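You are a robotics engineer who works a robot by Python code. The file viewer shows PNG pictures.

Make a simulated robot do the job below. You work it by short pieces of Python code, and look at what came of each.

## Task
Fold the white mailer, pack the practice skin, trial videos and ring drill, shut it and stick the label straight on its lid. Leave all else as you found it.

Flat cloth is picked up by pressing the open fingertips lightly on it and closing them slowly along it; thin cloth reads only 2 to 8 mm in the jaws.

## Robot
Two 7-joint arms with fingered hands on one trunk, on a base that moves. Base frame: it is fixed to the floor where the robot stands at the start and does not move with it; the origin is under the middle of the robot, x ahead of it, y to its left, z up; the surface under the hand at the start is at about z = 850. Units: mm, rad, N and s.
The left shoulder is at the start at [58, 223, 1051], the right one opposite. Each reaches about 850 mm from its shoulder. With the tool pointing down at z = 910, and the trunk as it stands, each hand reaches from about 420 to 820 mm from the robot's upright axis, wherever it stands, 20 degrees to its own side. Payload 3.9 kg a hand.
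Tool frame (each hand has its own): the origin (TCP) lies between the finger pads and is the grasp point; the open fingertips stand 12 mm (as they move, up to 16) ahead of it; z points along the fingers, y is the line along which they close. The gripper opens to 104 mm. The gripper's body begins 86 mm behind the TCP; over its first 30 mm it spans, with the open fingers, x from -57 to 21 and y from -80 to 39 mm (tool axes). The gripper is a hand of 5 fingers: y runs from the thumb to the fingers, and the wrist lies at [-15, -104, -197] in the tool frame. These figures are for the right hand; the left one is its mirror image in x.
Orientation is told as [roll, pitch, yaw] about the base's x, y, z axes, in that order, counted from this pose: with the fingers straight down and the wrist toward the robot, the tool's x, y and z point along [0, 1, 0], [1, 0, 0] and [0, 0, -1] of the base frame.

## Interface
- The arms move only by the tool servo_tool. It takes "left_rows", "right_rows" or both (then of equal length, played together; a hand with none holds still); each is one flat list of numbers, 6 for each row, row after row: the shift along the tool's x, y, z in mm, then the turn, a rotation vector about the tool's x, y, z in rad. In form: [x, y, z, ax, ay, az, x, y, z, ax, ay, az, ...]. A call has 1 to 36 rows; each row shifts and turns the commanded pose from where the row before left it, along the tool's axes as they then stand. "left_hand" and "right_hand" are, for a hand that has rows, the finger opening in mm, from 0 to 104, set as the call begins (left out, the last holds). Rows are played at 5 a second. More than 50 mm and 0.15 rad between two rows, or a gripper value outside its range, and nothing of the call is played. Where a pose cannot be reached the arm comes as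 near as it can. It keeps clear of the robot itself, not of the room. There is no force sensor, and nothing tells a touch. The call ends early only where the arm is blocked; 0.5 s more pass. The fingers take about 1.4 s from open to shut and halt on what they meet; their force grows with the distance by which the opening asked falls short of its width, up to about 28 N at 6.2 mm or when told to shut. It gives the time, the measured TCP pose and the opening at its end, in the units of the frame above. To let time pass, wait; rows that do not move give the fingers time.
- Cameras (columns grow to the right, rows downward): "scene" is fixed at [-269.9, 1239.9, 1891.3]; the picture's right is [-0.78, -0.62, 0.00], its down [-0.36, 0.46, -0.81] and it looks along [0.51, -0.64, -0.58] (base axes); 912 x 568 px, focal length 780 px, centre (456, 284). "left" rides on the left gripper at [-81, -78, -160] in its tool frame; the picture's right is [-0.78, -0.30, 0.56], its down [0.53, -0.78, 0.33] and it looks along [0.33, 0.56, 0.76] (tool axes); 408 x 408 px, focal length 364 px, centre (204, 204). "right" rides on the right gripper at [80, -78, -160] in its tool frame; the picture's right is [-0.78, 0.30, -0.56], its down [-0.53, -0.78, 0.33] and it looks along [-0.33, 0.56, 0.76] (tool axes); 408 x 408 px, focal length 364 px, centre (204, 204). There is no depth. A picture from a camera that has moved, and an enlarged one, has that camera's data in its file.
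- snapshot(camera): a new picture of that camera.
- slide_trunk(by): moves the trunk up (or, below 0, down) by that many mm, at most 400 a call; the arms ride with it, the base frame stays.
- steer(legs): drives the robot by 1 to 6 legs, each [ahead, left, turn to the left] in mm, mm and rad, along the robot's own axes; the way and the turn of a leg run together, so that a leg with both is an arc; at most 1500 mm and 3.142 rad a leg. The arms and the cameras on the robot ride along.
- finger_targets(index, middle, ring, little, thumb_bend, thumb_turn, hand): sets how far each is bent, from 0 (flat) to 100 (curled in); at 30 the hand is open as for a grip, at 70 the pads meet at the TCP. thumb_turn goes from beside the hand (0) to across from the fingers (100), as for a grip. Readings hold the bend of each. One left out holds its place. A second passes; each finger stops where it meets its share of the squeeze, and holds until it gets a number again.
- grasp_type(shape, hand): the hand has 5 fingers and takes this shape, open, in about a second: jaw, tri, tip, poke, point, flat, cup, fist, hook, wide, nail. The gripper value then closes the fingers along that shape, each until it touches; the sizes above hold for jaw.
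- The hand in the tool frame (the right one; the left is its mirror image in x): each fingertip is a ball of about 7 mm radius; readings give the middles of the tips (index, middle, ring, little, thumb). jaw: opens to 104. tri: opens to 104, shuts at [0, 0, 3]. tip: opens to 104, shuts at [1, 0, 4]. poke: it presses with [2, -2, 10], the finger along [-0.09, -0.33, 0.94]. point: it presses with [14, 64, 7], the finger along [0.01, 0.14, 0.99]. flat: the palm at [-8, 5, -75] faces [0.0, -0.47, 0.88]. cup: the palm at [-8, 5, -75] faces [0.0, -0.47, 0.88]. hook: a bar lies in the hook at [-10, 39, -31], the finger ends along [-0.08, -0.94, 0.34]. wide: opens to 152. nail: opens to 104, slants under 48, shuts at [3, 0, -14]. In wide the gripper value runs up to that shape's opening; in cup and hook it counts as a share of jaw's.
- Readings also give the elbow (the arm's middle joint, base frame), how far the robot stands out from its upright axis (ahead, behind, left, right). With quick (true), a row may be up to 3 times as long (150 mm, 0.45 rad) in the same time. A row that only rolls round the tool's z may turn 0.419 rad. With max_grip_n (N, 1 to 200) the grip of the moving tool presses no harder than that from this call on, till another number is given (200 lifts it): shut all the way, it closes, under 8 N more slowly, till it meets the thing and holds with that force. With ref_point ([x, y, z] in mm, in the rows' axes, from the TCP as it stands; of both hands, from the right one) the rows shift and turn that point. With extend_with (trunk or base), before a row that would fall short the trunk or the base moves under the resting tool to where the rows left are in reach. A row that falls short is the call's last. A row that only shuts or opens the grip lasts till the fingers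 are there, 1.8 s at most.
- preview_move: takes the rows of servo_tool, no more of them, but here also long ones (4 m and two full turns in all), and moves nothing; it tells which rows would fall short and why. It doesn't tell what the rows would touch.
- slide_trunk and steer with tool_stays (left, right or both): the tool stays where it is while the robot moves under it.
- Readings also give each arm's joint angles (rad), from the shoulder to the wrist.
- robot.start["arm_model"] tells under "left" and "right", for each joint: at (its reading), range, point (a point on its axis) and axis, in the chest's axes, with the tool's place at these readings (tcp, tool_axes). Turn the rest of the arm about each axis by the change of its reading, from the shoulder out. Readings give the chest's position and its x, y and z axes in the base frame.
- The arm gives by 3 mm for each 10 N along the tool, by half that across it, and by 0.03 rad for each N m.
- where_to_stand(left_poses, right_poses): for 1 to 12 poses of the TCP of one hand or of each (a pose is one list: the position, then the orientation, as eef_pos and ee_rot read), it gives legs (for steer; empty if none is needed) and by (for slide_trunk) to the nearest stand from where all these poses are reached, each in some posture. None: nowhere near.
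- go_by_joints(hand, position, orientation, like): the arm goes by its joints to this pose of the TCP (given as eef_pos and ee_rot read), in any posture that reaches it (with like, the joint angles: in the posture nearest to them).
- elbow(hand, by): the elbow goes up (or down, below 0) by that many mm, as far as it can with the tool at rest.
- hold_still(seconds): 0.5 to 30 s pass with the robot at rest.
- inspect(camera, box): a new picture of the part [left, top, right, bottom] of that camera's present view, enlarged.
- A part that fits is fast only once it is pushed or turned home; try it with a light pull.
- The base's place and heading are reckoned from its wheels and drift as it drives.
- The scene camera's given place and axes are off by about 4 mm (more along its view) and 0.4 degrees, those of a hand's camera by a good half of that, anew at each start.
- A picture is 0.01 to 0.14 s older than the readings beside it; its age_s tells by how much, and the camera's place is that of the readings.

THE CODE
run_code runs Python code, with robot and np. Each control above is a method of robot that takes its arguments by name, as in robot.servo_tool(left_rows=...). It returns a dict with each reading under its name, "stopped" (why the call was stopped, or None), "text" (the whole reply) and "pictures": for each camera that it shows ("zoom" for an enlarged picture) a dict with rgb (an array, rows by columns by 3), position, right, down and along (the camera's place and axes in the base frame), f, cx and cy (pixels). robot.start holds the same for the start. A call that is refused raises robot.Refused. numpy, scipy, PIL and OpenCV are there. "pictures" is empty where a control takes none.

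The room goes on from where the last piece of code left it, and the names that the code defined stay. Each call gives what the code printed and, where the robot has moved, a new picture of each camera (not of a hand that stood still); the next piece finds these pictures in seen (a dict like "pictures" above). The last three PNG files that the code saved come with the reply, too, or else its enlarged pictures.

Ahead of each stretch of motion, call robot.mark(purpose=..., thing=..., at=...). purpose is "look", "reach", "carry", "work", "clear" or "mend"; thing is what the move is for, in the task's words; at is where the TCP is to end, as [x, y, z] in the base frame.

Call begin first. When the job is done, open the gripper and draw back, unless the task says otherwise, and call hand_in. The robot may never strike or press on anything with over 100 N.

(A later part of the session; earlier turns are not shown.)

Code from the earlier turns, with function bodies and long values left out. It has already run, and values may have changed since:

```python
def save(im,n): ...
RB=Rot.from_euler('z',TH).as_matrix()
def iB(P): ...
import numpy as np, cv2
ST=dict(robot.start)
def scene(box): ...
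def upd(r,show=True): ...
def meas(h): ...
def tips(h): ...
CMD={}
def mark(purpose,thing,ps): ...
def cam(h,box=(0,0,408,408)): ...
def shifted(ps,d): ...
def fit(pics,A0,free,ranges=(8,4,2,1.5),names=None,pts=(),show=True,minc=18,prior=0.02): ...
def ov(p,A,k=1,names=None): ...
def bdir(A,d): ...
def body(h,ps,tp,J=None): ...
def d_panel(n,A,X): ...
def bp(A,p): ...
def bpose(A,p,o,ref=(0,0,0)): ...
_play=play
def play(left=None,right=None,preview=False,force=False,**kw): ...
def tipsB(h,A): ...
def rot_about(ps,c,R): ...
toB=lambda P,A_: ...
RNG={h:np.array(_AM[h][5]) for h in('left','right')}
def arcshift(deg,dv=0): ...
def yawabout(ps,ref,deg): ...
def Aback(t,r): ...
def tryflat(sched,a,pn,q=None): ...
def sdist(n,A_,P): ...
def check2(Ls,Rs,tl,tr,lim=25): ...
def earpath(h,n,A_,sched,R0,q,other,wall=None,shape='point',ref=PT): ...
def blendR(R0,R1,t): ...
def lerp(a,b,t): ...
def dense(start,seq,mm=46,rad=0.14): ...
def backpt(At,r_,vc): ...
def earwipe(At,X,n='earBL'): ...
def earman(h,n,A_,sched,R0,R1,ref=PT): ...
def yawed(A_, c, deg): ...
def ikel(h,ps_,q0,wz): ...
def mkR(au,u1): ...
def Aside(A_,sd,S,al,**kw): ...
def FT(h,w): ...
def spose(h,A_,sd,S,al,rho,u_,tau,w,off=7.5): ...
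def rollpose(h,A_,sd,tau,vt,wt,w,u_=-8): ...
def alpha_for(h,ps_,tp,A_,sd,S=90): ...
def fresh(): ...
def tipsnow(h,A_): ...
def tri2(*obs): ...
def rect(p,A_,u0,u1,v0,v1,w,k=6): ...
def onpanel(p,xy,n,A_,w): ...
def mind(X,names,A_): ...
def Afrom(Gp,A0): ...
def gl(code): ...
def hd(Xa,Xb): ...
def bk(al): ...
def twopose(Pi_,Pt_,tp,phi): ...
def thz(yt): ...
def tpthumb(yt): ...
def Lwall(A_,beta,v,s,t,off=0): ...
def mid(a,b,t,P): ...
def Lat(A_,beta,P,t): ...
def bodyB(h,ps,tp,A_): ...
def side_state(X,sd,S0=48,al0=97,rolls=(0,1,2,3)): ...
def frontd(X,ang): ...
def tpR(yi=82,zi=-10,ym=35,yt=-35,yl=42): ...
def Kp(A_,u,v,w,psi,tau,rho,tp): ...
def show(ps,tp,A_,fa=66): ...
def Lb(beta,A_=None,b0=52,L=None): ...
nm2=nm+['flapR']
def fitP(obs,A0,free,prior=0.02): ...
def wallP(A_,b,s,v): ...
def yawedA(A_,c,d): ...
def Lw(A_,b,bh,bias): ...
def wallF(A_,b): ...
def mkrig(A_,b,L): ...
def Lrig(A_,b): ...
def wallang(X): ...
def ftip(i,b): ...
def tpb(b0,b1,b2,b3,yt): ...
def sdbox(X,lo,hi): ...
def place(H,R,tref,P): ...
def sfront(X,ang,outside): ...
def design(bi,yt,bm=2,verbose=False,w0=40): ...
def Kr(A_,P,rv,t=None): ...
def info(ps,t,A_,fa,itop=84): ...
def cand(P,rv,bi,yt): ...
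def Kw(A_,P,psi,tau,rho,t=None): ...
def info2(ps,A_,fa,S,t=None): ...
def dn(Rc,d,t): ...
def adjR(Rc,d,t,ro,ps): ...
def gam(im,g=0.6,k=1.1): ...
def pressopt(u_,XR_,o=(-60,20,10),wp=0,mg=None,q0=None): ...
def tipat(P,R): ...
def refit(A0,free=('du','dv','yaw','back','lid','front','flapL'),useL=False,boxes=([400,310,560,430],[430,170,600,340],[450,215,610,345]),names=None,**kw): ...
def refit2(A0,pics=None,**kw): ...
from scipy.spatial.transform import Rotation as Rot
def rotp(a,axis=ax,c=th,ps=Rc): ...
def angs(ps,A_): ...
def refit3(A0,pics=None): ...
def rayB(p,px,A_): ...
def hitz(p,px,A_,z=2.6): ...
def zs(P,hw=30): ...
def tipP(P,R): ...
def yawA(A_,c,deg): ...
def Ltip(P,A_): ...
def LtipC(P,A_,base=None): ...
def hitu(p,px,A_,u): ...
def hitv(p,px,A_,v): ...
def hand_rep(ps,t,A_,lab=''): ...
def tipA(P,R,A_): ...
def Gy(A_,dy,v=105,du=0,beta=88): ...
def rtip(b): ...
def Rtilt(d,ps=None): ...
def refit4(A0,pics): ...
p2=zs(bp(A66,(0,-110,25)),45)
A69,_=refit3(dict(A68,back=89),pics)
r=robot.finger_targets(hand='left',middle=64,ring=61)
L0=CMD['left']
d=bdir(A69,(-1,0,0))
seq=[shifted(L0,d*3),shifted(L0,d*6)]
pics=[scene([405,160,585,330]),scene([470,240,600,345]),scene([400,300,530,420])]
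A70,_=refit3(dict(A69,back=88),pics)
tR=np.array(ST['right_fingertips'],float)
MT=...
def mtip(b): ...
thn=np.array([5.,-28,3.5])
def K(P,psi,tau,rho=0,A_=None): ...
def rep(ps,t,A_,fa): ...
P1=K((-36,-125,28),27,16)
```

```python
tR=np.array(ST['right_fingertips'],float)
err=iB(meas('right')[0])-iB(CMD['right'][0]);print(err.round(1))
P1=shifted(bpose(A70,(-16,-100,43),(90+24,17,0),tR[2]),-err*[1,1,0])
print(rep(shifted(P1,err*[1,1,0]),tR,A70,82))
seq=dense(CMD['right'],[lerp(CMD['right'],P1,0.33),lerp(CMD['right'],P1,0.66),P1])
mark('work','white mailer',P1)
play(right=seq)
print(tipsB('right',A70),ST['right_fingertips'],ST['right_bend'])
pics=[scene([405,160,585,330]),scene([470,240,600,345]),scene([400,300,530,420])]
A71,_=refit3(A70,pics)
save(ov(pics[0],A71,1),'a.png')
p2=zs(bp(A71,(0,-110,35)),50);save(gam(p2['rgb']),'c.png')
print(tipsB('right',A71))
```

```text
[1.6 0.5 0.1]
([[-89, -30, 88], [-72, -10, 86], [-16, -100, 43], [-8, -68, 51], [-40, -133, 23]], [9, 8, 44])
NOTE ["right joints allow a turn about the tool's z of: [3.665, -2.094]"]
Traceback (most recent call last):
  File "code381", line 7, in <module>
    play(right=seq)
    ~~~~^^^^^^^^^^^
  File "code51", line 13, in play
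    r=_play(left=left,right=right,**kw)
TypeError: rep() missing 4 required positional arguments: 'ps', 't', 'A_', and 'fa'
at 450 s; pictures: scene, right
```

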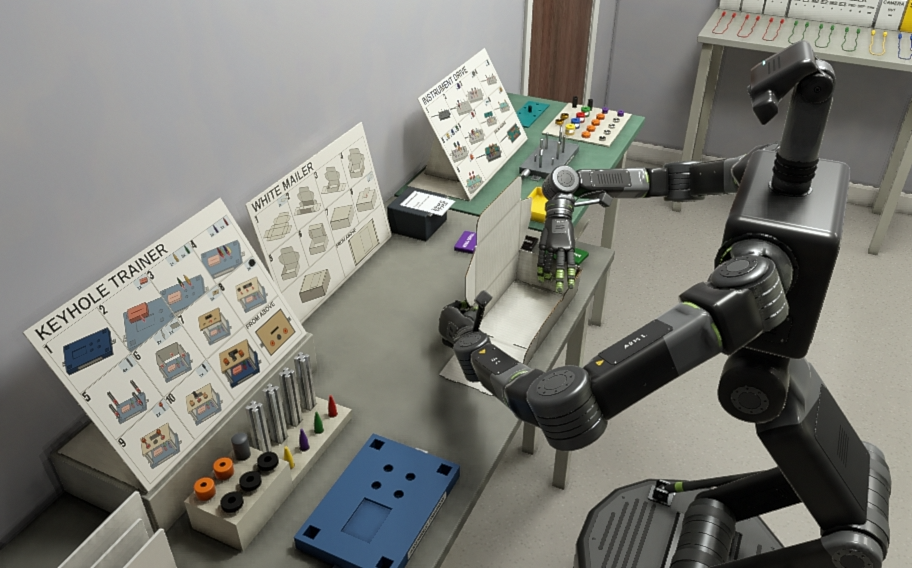

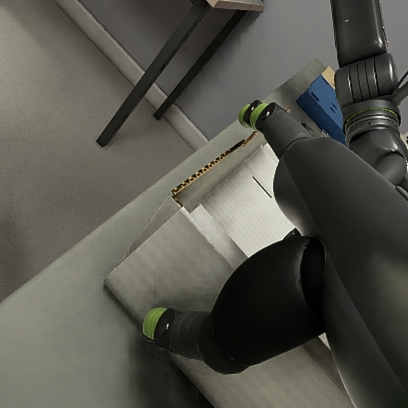

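```python
rep2=rep
def rep(*a,**k):
    print('t',ST['t'])
    for h in('left','right'):
        m=meas(h);c=CMD[h]
        print(h,iB(m[0]).round(1),ST[h+'_shape'],ST[h+'_width'],' err',(iB(m[0])-iB(c[0])).round(1),np.degrees(RB.T@Rot.from_matrix(m[1]@c[1].T).as_rotvec()).round(1),'q',np.round(ST[h+'_joint angles'],2),'elb',iB(np.array(ST[h+'_elbow'],float)).round())
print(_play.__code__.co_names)
fresh();rep();print(np.linalg.norm(CMD['right'][0]-P1[0]))
print(tipsB('right',A70),ST['right_fingertips'],ST['right_bend'])
pics=[scene([405,160,585,330]),scene([470,240,600,345]),scene([400,300,530,420])]
A71,_=refit3(A70,pics)
save(ov(pics[0],A71,1),'a.png')
p2=zs(bp(A71,(0,-110,35)),50);save(gam(p2['rgb']),'c.png')
print(tipsB('right',A71))
```

```text
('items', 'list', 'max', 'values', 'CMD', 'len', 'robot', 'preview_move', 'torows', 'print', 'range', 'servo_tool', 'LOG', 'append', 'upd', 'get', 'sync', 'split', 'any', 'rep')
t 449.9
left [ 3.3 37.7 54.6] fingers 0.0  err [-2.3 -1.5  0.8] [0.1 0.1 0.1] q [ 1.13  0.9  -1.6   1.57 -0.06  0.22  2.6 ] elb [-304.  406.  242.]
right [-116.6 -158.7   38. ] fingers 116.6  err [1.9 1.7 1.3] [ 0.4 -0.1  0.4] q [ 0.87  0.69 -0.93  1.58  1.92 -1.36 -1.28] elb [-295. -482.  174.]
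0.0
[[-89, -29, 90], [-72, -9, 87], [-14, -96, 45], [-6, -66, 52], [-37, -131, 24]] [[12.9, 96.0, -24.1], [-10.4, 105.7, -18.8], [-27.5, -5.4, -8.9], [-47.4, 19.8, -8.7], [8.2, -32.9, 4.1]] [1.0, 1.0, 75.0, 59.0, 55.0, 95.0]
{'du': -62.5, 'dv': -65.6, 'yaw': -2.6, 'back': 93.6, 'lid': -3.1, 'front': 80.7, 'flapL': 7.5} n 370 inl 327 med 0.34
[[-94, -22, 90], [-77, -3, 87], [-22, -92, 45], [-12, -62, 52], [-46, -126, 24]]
at 450 s; pictures: scene, a.png, c.png
```

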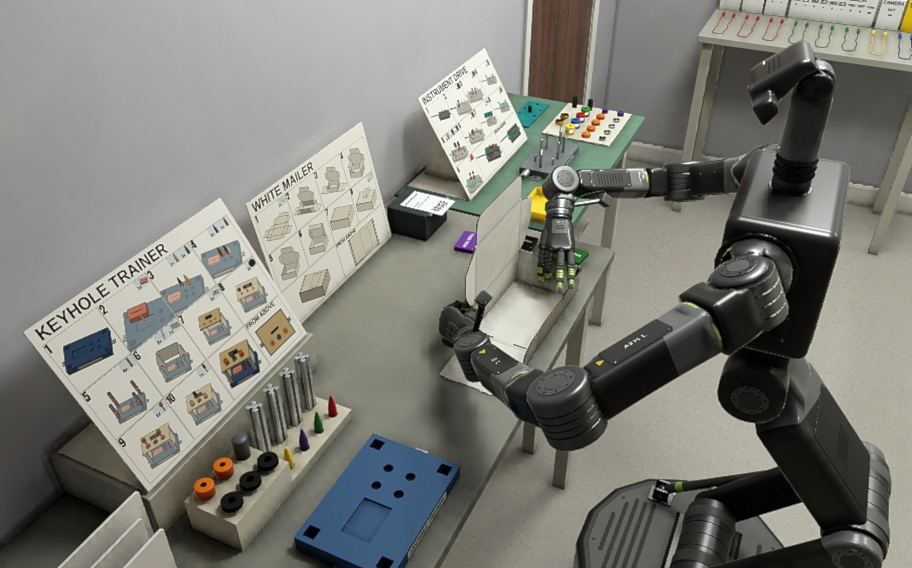

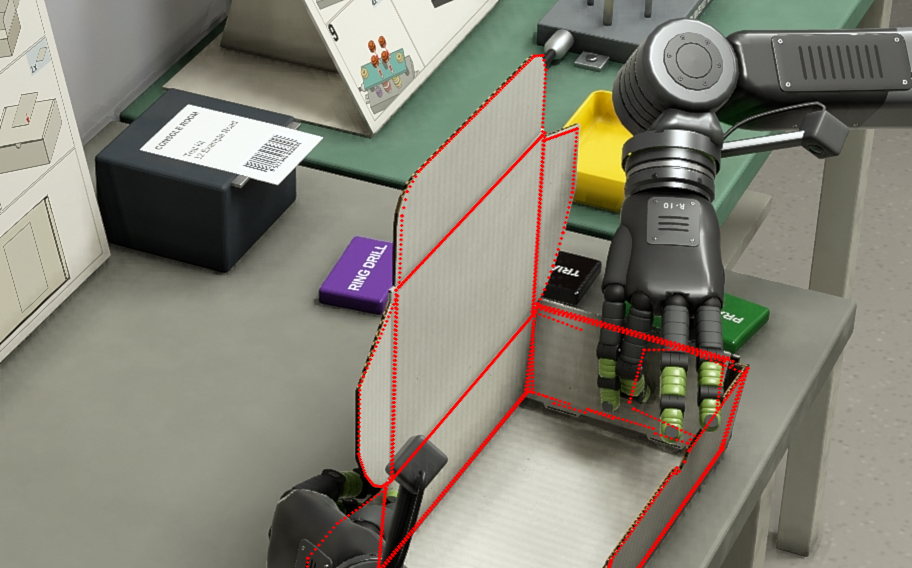

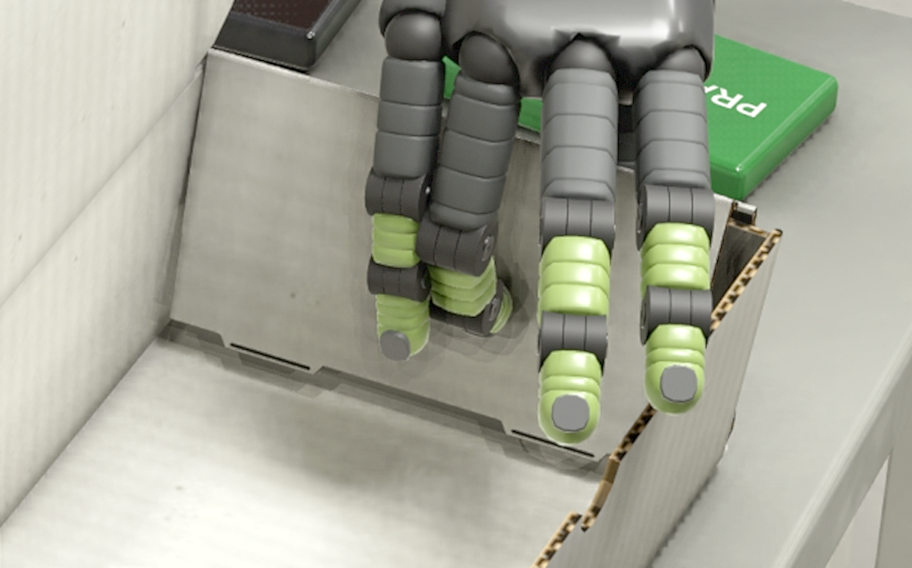

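```python
L0=CMD['left'];d=bdir(A71,(1,0,0))
play(left=[shifted(L0,d*1.5+[0,0,-2]),shifted(L0,d*3.5+[0,0,-3])])
A72,pics=refit3(dict(A71,back=91),[scene([405,160,585,330]),scene([470,240,600,345]),scene([400,300,530,420])])
tR=np.array(ST['right_fingertips'],float);Rm=meas('right')
o=[]
for b in (1,6,12,22,30,46,64,72):
    t=tR.copy();t[1]=mtip(b);T_,c=rep2(Rm,t,A72,A72['front']);o.append((b,T_[1],c[1]))
print(o,tipsB('right',A72),tipsB('left',A72))
save(ov(pics[0],A72,1),'a.png')
```

```text
NOTE ["left joints allow a turn about the tool's z of: [1.571, -0.698]"]
t 450.8
left [ 5.6 38.5 55.2] fingers 0.0  err [-3.5 -0.7  4.4] [-0.2 -0.  -0. ] q [ 1.13  0.89 -1.59  1.56 -0.06  0.24  2.6 ] elb [-305.  401.  236.]
right [-116.6 -158.8   37.6] fingers 117.1  err [1.9 1.6 0.9] [ 0.3 -0.   0.5] q [ 0.87  0.68 -0.94  1.58  1.92 -1.36 -1.28] elb [-296. -482.  174.]
{'du': -64.6, 'dv': -66.3, 'yaw': -3.2, 'back': 89.6, 'lid': -1.2, 'front': 81.2, 'flapL': 8.9} n 393 inl 343 med 0.27
[(1, [-75, -4, 87], 8), (6, [-72, -9, 77], 3), (12, [-69, -16, 65], 4), (22, [-65, -28, 57], 7), (30, [-59, -38, 51], 11), (46, [-52, -56, 45], 16), (64, [-43, -77, 37], 21), (72, [-37, -90, 36], 24)] [[-92, -23, 89], [-75, -4, 87], [-19, -95, 46], [-11, -62, 52], [-42, -126, 24]] [[75, 101, 63], [78, 108, 44], [82, 118, 28], [83, 135, 19], [64, 106, 58]]
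at 451 s; pictures: scene, a.png
```

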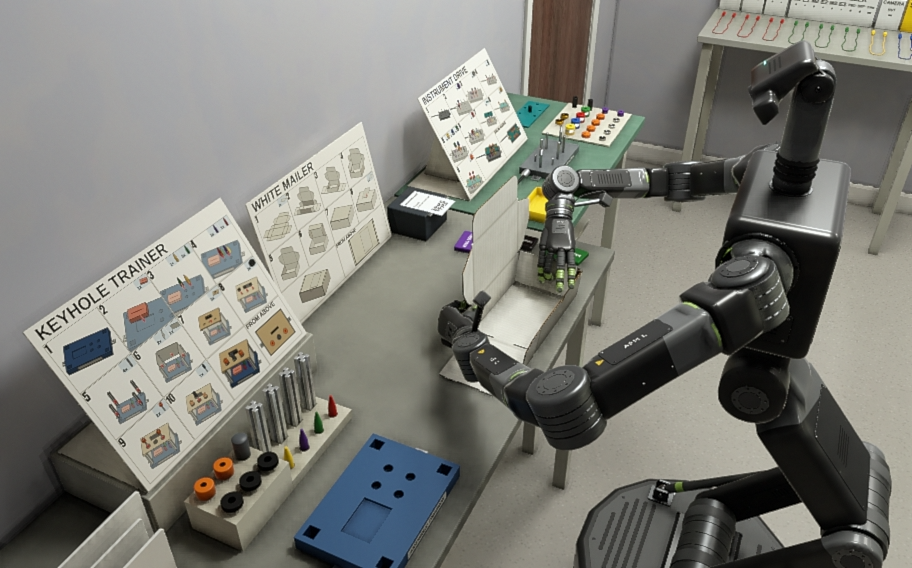

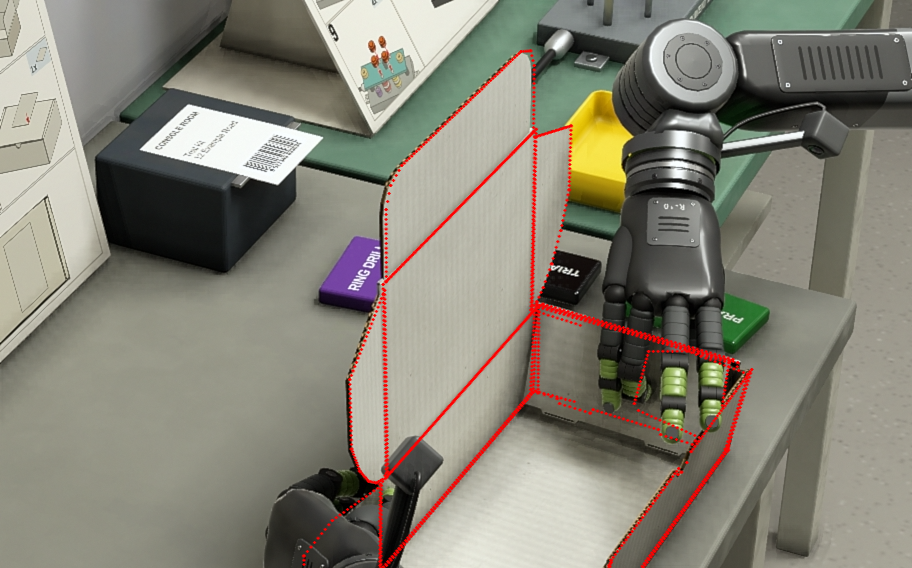

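```python
mark('work','white mailer',CMD['right'])
r=robot.finger_targets(hand='right',middle=73);upd(r,False)
for i in range(2):
    if ST['right_bend'][1]<70:
        r=robot.hold_still(seconds=0.5);upd(r,False)
print(ST['right_fingertips'],ST['right_bend'],tipsB('right',A72))
p2=zs(bp(A72,(0,-110,35)),50);save(gam(p2['rgb']),'c.png')
pr=cam('right');save(gam(pr['rgb']),'b.png')
```

```text
[[12.9, 96.0, -24.1], [-11.7, 1.9, 0.0], [-26.2, -4.3, -8.6], [-47.3, 20.1, -8.1], [8.2, -32.9, 4.1]] [1.0, 72.0, 75.0, 59.0, 53.0, 96.0] [[-92, -23, 90], [-37, -89, 39], [-20, -91, 45], [-10, -61, 52], [-42, -127, 24]]
at 454 s; pictures: scene, c.png, b.png
```

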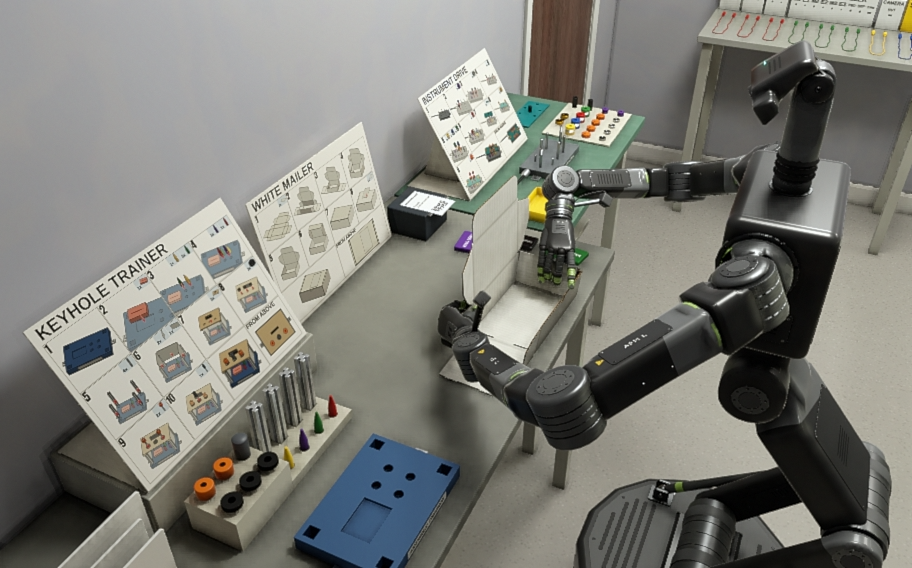

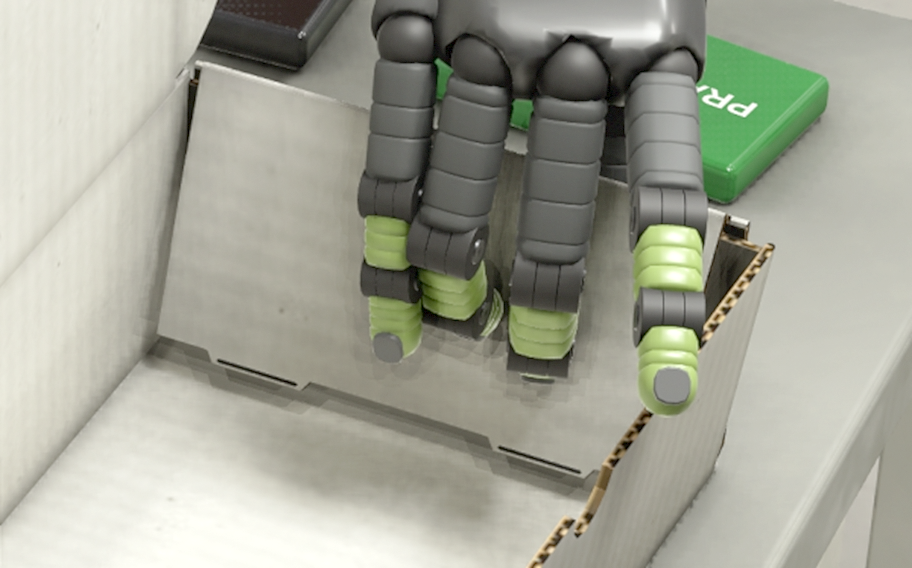

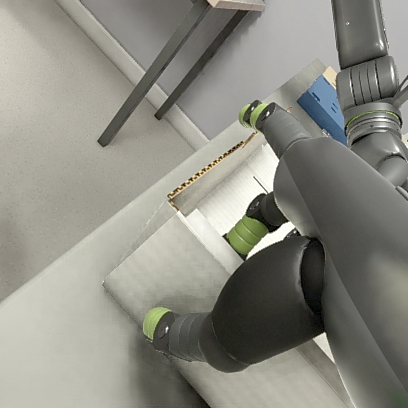

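```python
tR=np.array(ST['right_fingertips'],float)
err=(iB(meas('right')[0])-iB(CMD['right'][0]))*[1,1,0.5]
W1=bpose(A72,(-35,-93,40),(90+31,16,0),tR[1]);W2=bpose(A72,(-34,-97,36),(90+31,5,0),tR[1])
seq=[lerp(meas('right'),W1,0.5),W1,lerp(W1,W2,0.5),W2]
for p_ in seq:
    X=bodyB('right',p_,tR,A72);Xw=body('right',p_,tR);print(rep2(p_,tR,A72,81),int(d_panel('flapR',A72,Xw).min()),int(sdbox(X[X[:,4]==5],(-72,-118,0),(72,-108,78)).min()))
for b in (5,10,15,20,25,30):
    t=tR.copy();t[0]=ftip(0,b);X=bodyB('right',W2,t,A72);print('idx',b,X[19,:3].round(),wallang(X),end='; ')
for y in (-25,-20,-15,-10): print(y,toB(iB(W2[0]+W2[1]@[2,y,3]),A72).round(),end=' ')
```

```text
([[-96, -28, 89], [-36, -91, 39], [-19, -92, 46], [-11, -61, 52], [-39, -129, 25]], [13, 24, 41]) 24 26
([[-99, -34, 89], [-35, -93, 40], [-18, -93, 47], [-12, -62, 53], [-35, -131, 26]], [15, 23, 40]) 16 27
([[-101, -32, 79], [-35, -95, 38], [-18, -94, 45], [-12, -63, 49], [-34, -134, 28]], [9, 21, 38]) 17 26
([[-102, -31, 68], [-34, -97, 36], [-18, -95, 44], [-12, -64, 46], [-33, -137, 29]], [3, 20, 37]) 20 24
idx 5 [-97. -34.  61.] 82.5; idx 10 [-93. -39.  54.] 87.0; idx 15 [-90. -43.  49.] 89.0; idx 20 [-86. -48.  45.] 90.5; idx 25 [-83. -53.  42.] 92.0; idx 30 [-79. -57.  38.] 94.5; -25 [ -32. -127.   31.] -20 [ -35. -123.   31.] -15 [ -37. -118.   32.] -10 [ -40. -114.   32.]
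at 454 s; pictures: none, as the robot has not moved
```

```python
seqc=[shifted(p_,-err) for p_ in seq]
mark('work','white mailer',seqc[-1])
play(right=dense(CMD['right'],seqc))
r=robot.finger_targets(hand='right',index=17,ring=68);upd(r,False)
print(ST['right_fingertips'],ST['right_bend'])
A73,pics=refit3(dict(A72,front=88),[scene([405,160,585,330]),scene([470,240,600,345]),scene([400,300,530,420])])
print(tipsB('right',A73),tipsB('left',A73))
save(ov(pics[0],A73,1),'a.png')
p2=zs(bp(A73,(0,-110,35)),50);save(gam(p2['rgb']),'c.png')
```

```text
NOTE ["right joints allow a turn about the tool's z of: [3.665, -2.094]"]
t 454.9
left [ 5.8 38.6 55.1] fingers 0.0  err [-3.2 -0.5  4.3] [-0.2 -0.1 -0.1] q [ 1.13  0.89 -1.59  1.56 -0.06  0.24  2.6 ] elb [-305.  401.  236.]
right [-114.1 -167.4   36.5] fingers 116.0  err [1.3 2.4 1.4] [0.1 0.3 0.5] q [ 0.98  0.64 -1.02  1.59  1.79 -1.49 -1.26] elb [-271. -469.  193.]
[[8.1, 71.0, -3.2], [-10.2, -1.2, -3.1], [-27.6, 11.0, 0.7], [-45.7, 20.2, -9.3], [8.1, -32.1, 3.7]] [22.0, 74.0, 68.0, 59.0, 53.0, 96.0]
{'du': -49.2, 'dv': -70.5, 'yaw': 0.4, 'back': 96.4, 'lid': -8.6, 'front': 75.2, 'flapL': 9.2} n 419 inl 354 med 0.31
[[-106, -38, 46], [-56, -93, 39], [-47, -74, 37], [-34, -58, 48], [-58, -128, 30]] [[67, 100, 63], [70, 108, 44], [74, 117, 28], [76, 134, 19], [55, 106, 58]]
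at 457 s; pictures: scene, right, a.png, c.png
```

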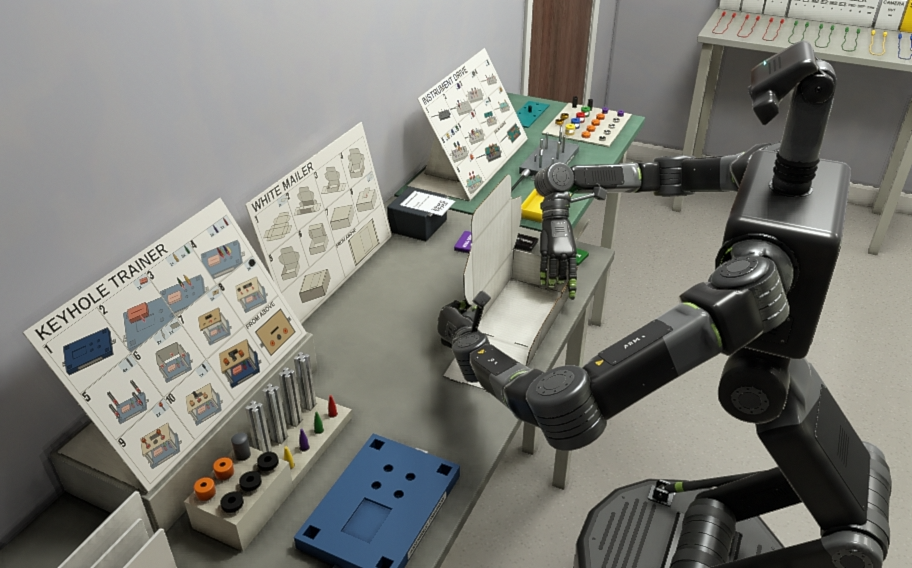

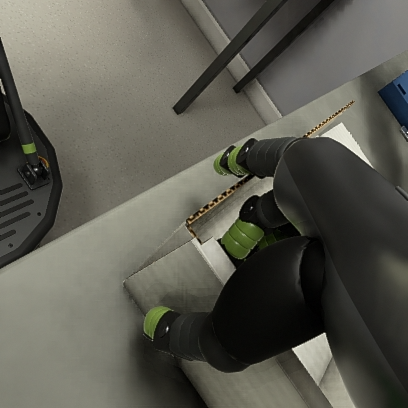

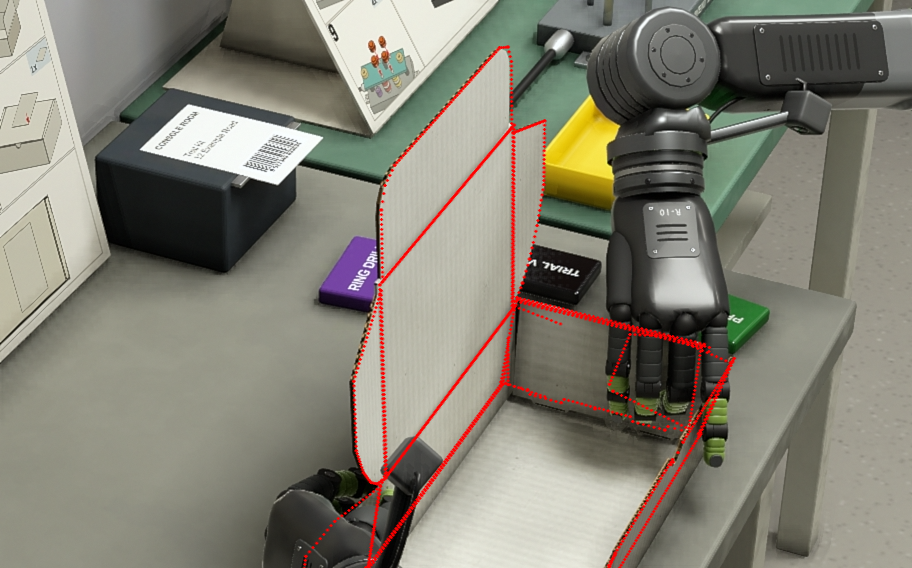

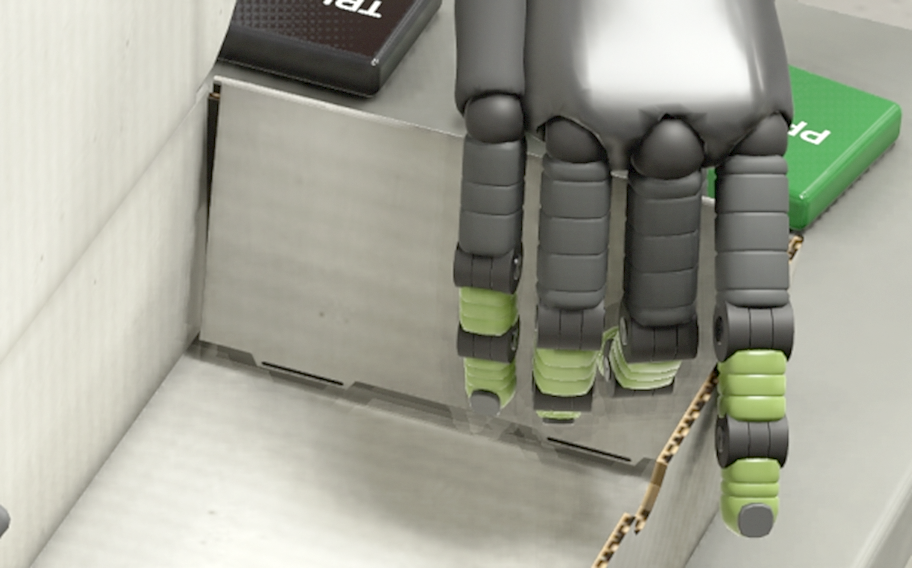

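```python
def refit5(A0,pics,c=(71,103),rng=(-4,-2,0,2,4)):
    best=None
    for dy in rng:
        t=yawA(A0,c,dy)
        import io,contextlib
        f=io.StringIO()
        with contextlib.redirect_stdout(f):
            t=fit(pics,t,['back','lid','front','flapL'],names=nm2,ranges=(8,4,2),show=False)
            t=fit(pics,t,['du','dv','yaw','back','lid','front','flapL'],names=nm2,ranges=(3,2,1.5))
        s=f.getvalue().strip().split('\n')[-1];inl=int(s.split('inl')[1].split()[0]);sc=inl-4*abs(t['lid']-0.3)
        if best is None or sc>best[0]: best=(sc,t,s)
    print(best[2]);return best[1]
A73=refit5(dict(A72,front=87,back=89,lid=0),pics,rng=(2,3,4))
print(tipsB('right',A73),tipsB('left',A73))
save(ov(pics[0],A73,1),'a.png');save(ov(pics[2],A73,1),'b.png')
```

```text
{'du': -58.7, 'dv': -70.5, 'yaw': 0.3, 'back': 88.5, 'lid': -0.5, 'front': 82.2, 'flapL': 9.5} n 420 inl 365 med 0.26
[[-96, -38, 46], [-46, -93, 39], [-37, -74, 37], [-25, -58, 48], [-49, -128, 30]] [[77, 100, 63], [79, 108, 44], [84, 117, 28], [85, 134, 19], [65, 106, 58]]
at 457 s; pictures: a.png, b.png
```

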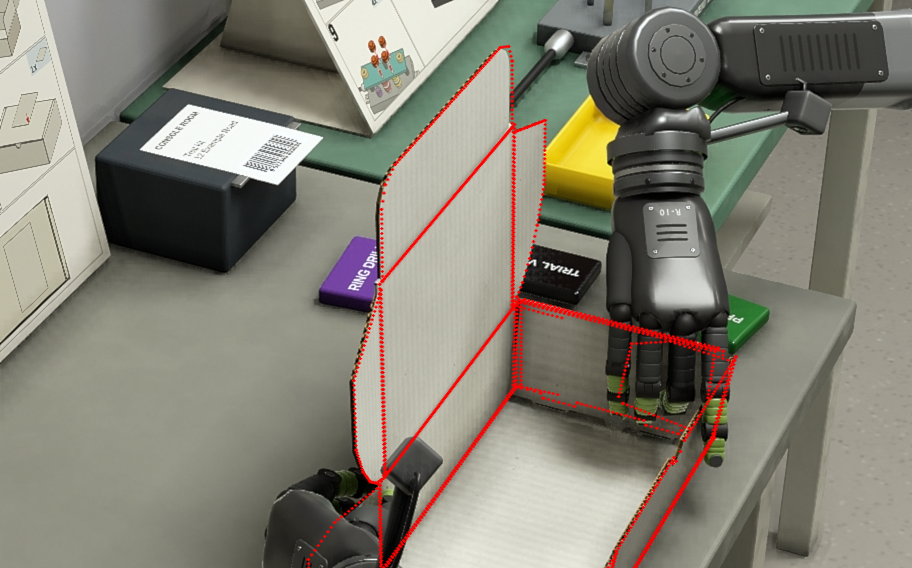

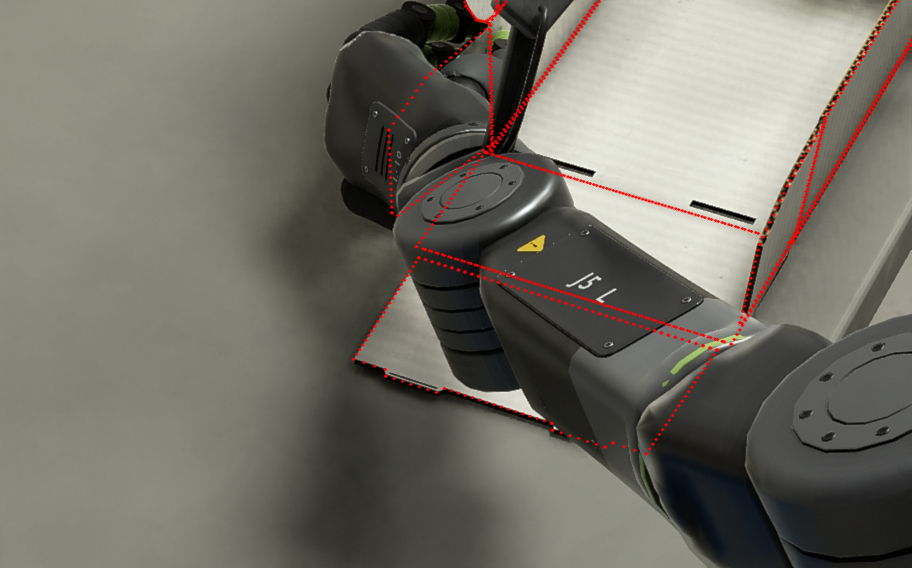

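```python
mark('work','white mailer',CMD['right'])
r=robot.finger_targets(hand='right',thumb_bend=60,thumb_turn=100);upd(r,False)
print(ST['right_fingertips'][4],ST['right_bend'],tipsB('right',A73))
R0=CMD['right']
play(right=[shifted(R0,bdir(A73,(-1,-4.5,0))),shifted(R0,bdir(A73,(-2,-9,0)))],max_grip_n=14)
print(ST['right_fingertips'],tipsB('right',A73))
p2=zs(bp(A73,(0,-110,35)),50);save(gam(p2['rgb']),'c.png')
pics=[scene([405,160,585,330]),scene([470,240,600,345]),scene([400,300,530,420])]
A74=refit5(A73,pics,rng=(-2,0,2));print(tipsB('right',A74))
```

```text
[-3.0, -20.1, 2.4] [16.0, 73.0, 68.0, 59.0, 59.0, 100.0] [[-100, -36, 47], [-47, -95, 33], [-39, -78, 33], [-27, -62, 44], [-46, -117, 29]]
NOTE ["right joints allow a turn about the tool's z of: [3.665, -2.094]"]
t 458.8
left [ 7.  38.9 54.9] fingers 0.0  err [-2.  -0.3  4.1] [-0.1 -0.2  0.1] q [ 1.13  0.9  -1.59  1.56 -0.06  0.24  2.6 ] elb [-302.  402.  241.]
right [-116.  -177.4   35.6] fingers 83.3  err [1.3 1.3 0.5] [ 0.3 -0.   0.4] q [ 0.97  0.66 -1.01  1.6   1.79 -1.49 -1.27] elb [-277. -475.  192.]
[[8.0, 76.3, -6.4], [-10.9, 4.4, 0.5], [-27.6, 11.0, 0.7], [-45.7, 20.2, -9.3], [2.4, -20.6, 4.1]] [[-100, -44, 49], [-50, -98, 36], [-39, -84, 36], [-26, -68, 47], [-51, -126, 30]]
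{'du': -56.6, 'dv': -67.2, 'yaw': -1.0, 'back': 92.0, 'lid': -1.0, 'front': 82.5, 'flapL': 9.9} n 418 inl 367 med 0.25
[[-101, -49, 49], [-50, -102, 36], [-39, -88, 36], [-27, -72, 47], [-50, -130, 30]]
at 459 s; pictures: scene, right, c.png
```

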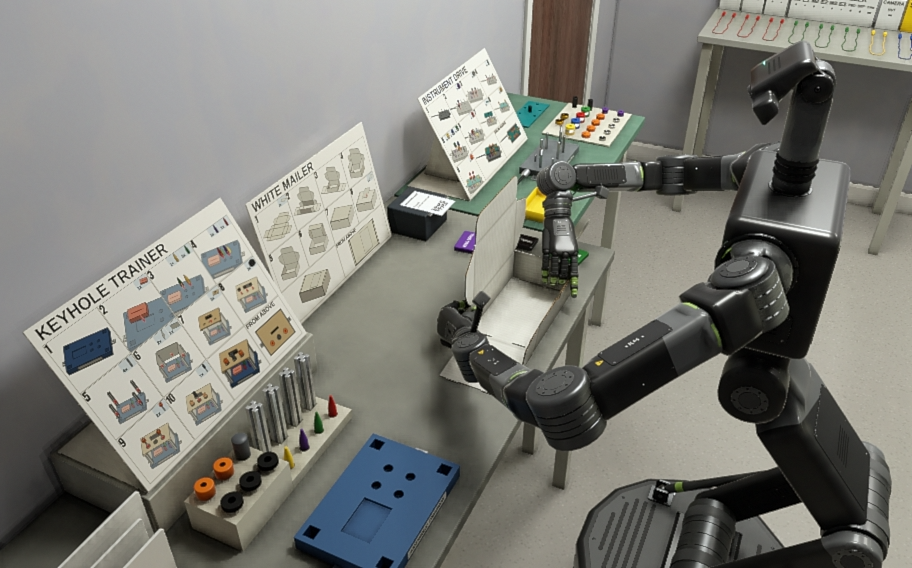

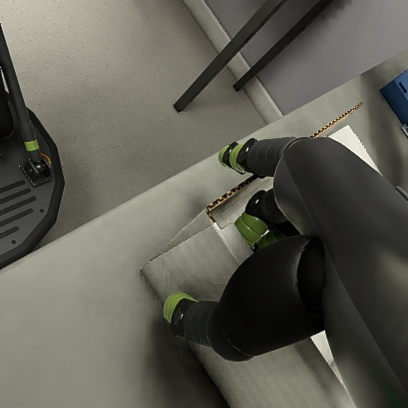

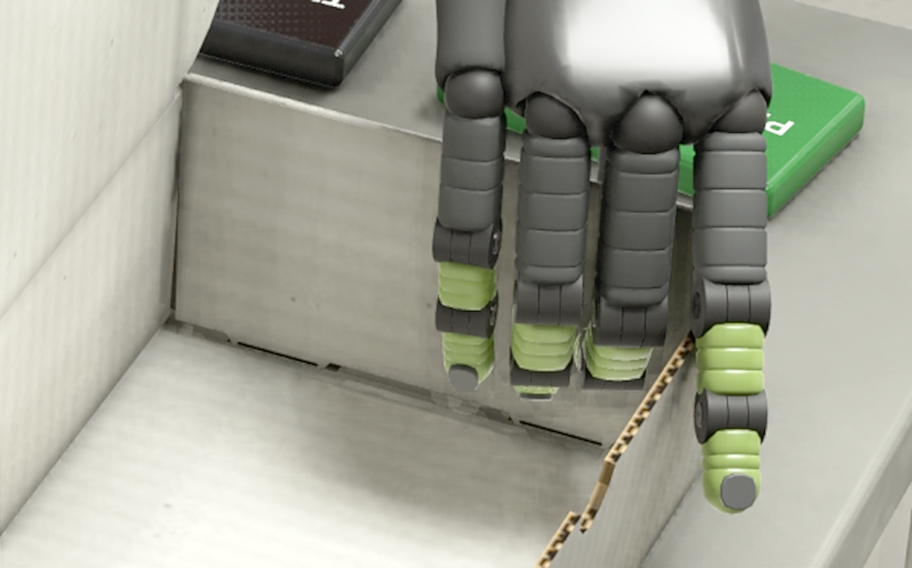

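```python
r=robot.finger_targets(hand='right',thumb_bend=68);upd(r,False)
print(ST['right_fingertips'],ST['right_bend'],tipsB('right',A74))
tR=np.array(ST['right_fingertips'],float);Rm=meas('right')
for b in (25,30,34,38,42):
    t=tR.copy();t[0]=ftip(0,b);X=bodyB('right',Rm,t,A74);print('idx',b,X[19,:3].round(),wallang(X),end='; ')
print('mid clr',rep2(Rm,tR,A74,90)[1])
p2=zs(bp(A74,(0,-110,35)),50);save(gam(p2['rgb']),'c.png')
```

```text
[[9.7, 79.4, -7.6], [-10.9, 4.4, 0.5], [-27.6, 11.0, 0.7], [-45.7, 20.2, -9.3], [-0.5, -13.3, 4.2]] [15.0, 72.0, 68.0, 59.0, 69.0, 100.0] [[-107, -49, 50], [-53, -104, 36], [-41, -90, 36], [-29, -74, 47], [-53, -124, 30]]
idx 25 [-98. -60.  41.] 79.5; idx 30 [-94. -64.  38.] 81.5; idx 34 [-91. -69.  37.] 82.0; idx 38 [-89. -73.  36.] 83.0; idx 42 [-86. -78.  36.] 84.0; mid clr [14, -6, 9]
at 460 s; pictures: scene, right, c.png
```

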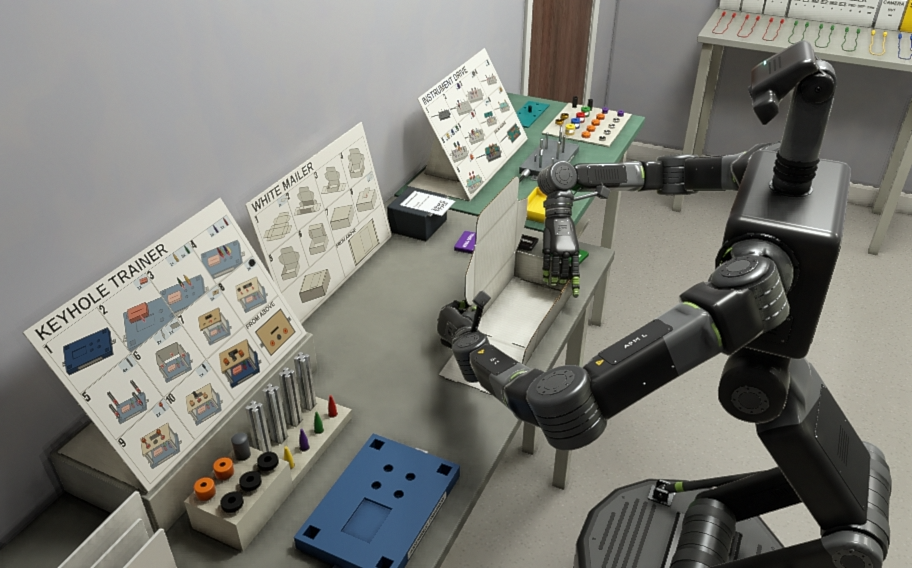

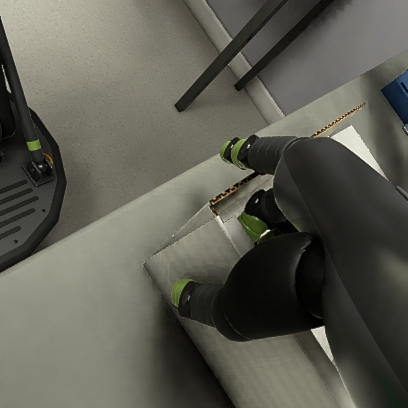

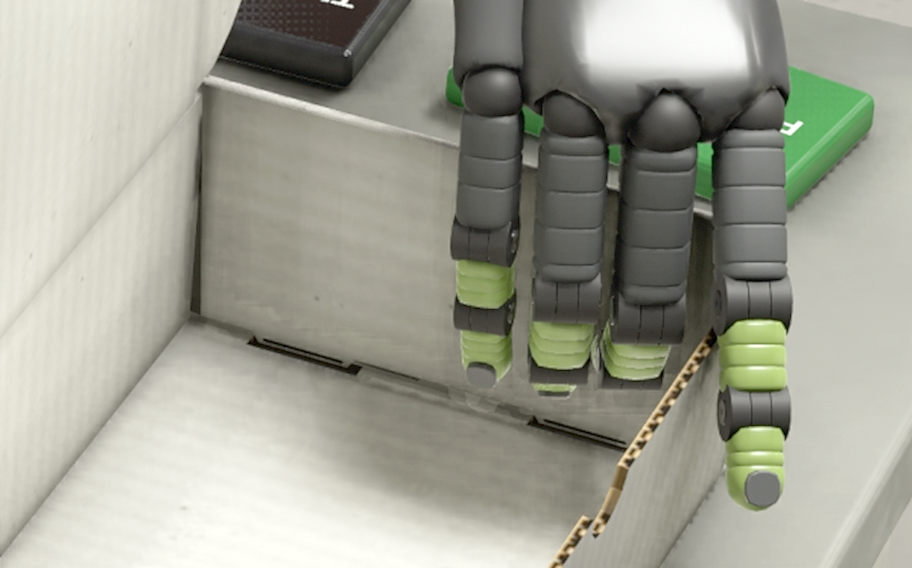

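```python
pics=[scene([405,160,585,330]),scene([470,240,600,345]),scene([400,300,530,420])]
A75=refit5(A74,pics,rng=(-2,-1,0));print(tipsB('right',A75),tipsB('left',A75))
tR=np.array(ST['right_fingertips'],float);Rm=meas('right');Tw=tips('right');cW=(Tw[1]+Tw[4])/2
At=dict(A75,ridgeR=65,innerR=115,flapR=0);vax=bdir(At,(0,1,0))
for ro in (0,10,20,28,34,38,42):
    ps=rot_about(Rm,cW,Rot.from_rotvec(vax*np.radians(ro)).as_matrix())
    hand_rep(ps,tR,At,f'roll {ro}')
    o=[]
    for b in (15,25,32,38,44,50):
        t=tR.copy();t[0]=ftip(0,b);X=bodyB('right',ps,t,At);o.append((b,X[19,:3].round().astype(int).tolist(),wallang(X)))
    print('     ',o)
print(RNG['right'].round(2).tolist())
```

```text
{'du': -58.3, 'dv': -67.3, 'yaw': -1.8, 'back': 91.4, 'lid': 0.0, 'front': 82.6, 'flapL': 9.8} n 405 inl 372 med 0.25
[[-104, -51, 50], [-49, -104, 36], [-38, -90, 36], [-27, -74, 47], [-50, -125, 30]] [[74, 99, 63], [77, 105, 43], [80, 116, 27], [82, 133, 18], [62, 105, 57]]
roll 0 edge [22, 18, 25, 29, 24, 25] near [-61. -85.  85.   9.   1.] | outer [0, 28] flap 29 back 82 front [12, -3, 11, 32] ik 0.0 [ 1.1  0.7 -1.2  1.6  1.9 -1.4 -1.3] [[-104, -51, 50], [-49, -104, 36], [-38, -90, 36], [-27, -74, 47], [-50, -125, 30]]
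      [(15, [-102, -51, 49], np.float64(78.0)), (25, [-95, -61, 41], np.float64(81.5)), (32, [-90, -68, 38], np.float64(84.0)), (38, [-86, -75, 36], np.float64(85.0)), (44, [-82, -81, 35], np.float64(86.5)), (50, [-78, -88, 34], np.float64(93.5))]
roll 10 edge [24, 18, 24, 26, 24, 25] near [-52. -85.  86.   9.   1.] | outer [0, 29] flap 4 back 64 front [10, 2, 18, 37] ik 0.0 [ 1.1  0.6 -1.2  1.4  2.  -1.5 -1.3] [[-100, -51, 59], [-49, -104, 35], [-38, -90, 34], [-25, -74, 43], [-50, -125, 30]]
      [(15, [-98, -51, 58], np.float64(81.5)), (25, [-93, -61, 49], np.float64(86.0)), (32, [-89, -68, 44], np.float64(89.0)), (38, [-85, -75, 43], np.float64(90.0)), (44, [-81, -81, 41], np.float64(91.0)), (50, [-77, -88, 39], np.float64(94.0))]
roll 20 edge [25, 18, 22, 22, 25, 16] near [  14. -103.  107.   15.    5.] | outer [0, 20] flap -13 back 46 front [7, 8, 21, 40] ik 0.0 [ 1.1  0.6 -1.3  1.2  2.1 -1.6 -1.3] [[-95, -51, 68], [-49, -104, 35], [-38, -90, 32], [-23, -74, 38], [-51, -125, 30]]
      [(15, [-93, -51, 66], np.float64(84.0)), (25, [-90, -61, 57], np.float64(89.5)), (32, [-86, -68, 51], np.float64(93.0)), (38, [-82, -75, 48], np.float64(94.5)), (44, [-79, -81, 46], np.float64(96.0)), (50, [-76, -88, 44], np.float64(97.5))]
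roll 28 edge [24, 17, 20, 17, 25, 7] near [  24. -103.   98.   15.    5.] | outer [0, 10] flap -23 back 32 front [5, 9, 23, 40] ik 0.0 [ 1.2  0.5 -1.3  1.1  2.2 -1.7 -1.3] [[-90, -51, 74], [-48, -104, 35], [-38, -90, 30], [-23, -74, 34], [-51, -125, 31]]
      [(15, [-88, -51, 71], np.float64(86.0)), (25, [-86, -61, 62], np.float64(92.0)), (32, [-83, -68, 56], np.float64(96.0)), (38, [-80, -75, 53], np.float64(98.0)), (44, [-77, -81, 50], np.float64(99.5)), (50, [-74, -88, 47], None)]
roll 34 edge [22, 16, 17, 14, 25, 0] near [  34. -112.   90.   15.    5.] | outer [0, 2] flap -23 back 22 front [4, 10, 24, 40] ik 0.0 [ 1.2  0.4 -1.3  1.   2.3 -1.8 -1.3] [[-85, -51, 78], [-48, -104, 35], [-38, -90, 29], [-23, -74, 32], [-51, -125, 31]]
      [(15, [-84, -51, 75], np.float64(87.5)), (25, [-83, -61, 66], np.float64(94.0)), (32, [-80, -68, 59], np.float64(98.5)), (38, [-78, -75, 56], None), (44, [-75, -81, 53], None), (50, [-72, -88, 49], None)]
roll 38 edge [20, 15, 15, 13, 25, -6] near [  38. -112.   84.   15.    5.] | outer [0, -3] flap -25 back 16 front [3, 11, 24, 40] ik 0.1 [ 1.2  0.4 -1.3  0.9  2.3 -1.8 -1.3] [[-82, -51, 80], [-48, -104, 35], [-39, -90, 28], [-23, -74, 30], [-51, -125, 31]]
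      [(15, [-81, -51, 78], np.float64(72.0)), (25, [-80, -61, 68], np.float64(95.5)), (32, [-79, -68, 61], np.float64(99.5)), (38, [-76, -75, 58], None), (44, [-73, -81, 54], None), (50, [-71, -88, 51], None)]
roll 42 edge [18, 14, 13, 13, 26, -12] near [  41. -112.   78.   15.    5.] | outer [0, -9] flap -24 back 10 front [3, 12, 24, 40] ik 0.1 [ 1.2  0.3 -1.4  0.8  2.3 -1.9 -1.3] [[-79, -51, 82], [-48, -104, 35], [-39, -90, 28], [-23, -74, 28], [-52, -125, 31]]
      [(15, [-78, -51, 80], np.float64(70.0)), (25, [-78, -61, 70], np.float64(96.5)), (32, [-76, -68, 63], None), (38, [-74, -75, 60], None), (44, [-72, -81, 56], None), (50, [-70, -88, 52], None)]
[[-1.15, 2.97], [-0.4, 2.57], [-2.57, 2.57], [0.03, 2.51], [-2.86, 2.86], [-2.01, 2.01], [-3.0, 3.0]]
at 460 s; pictures: 1540_zoom.png, 1541_zoom.png, 1542_zoom.png
```

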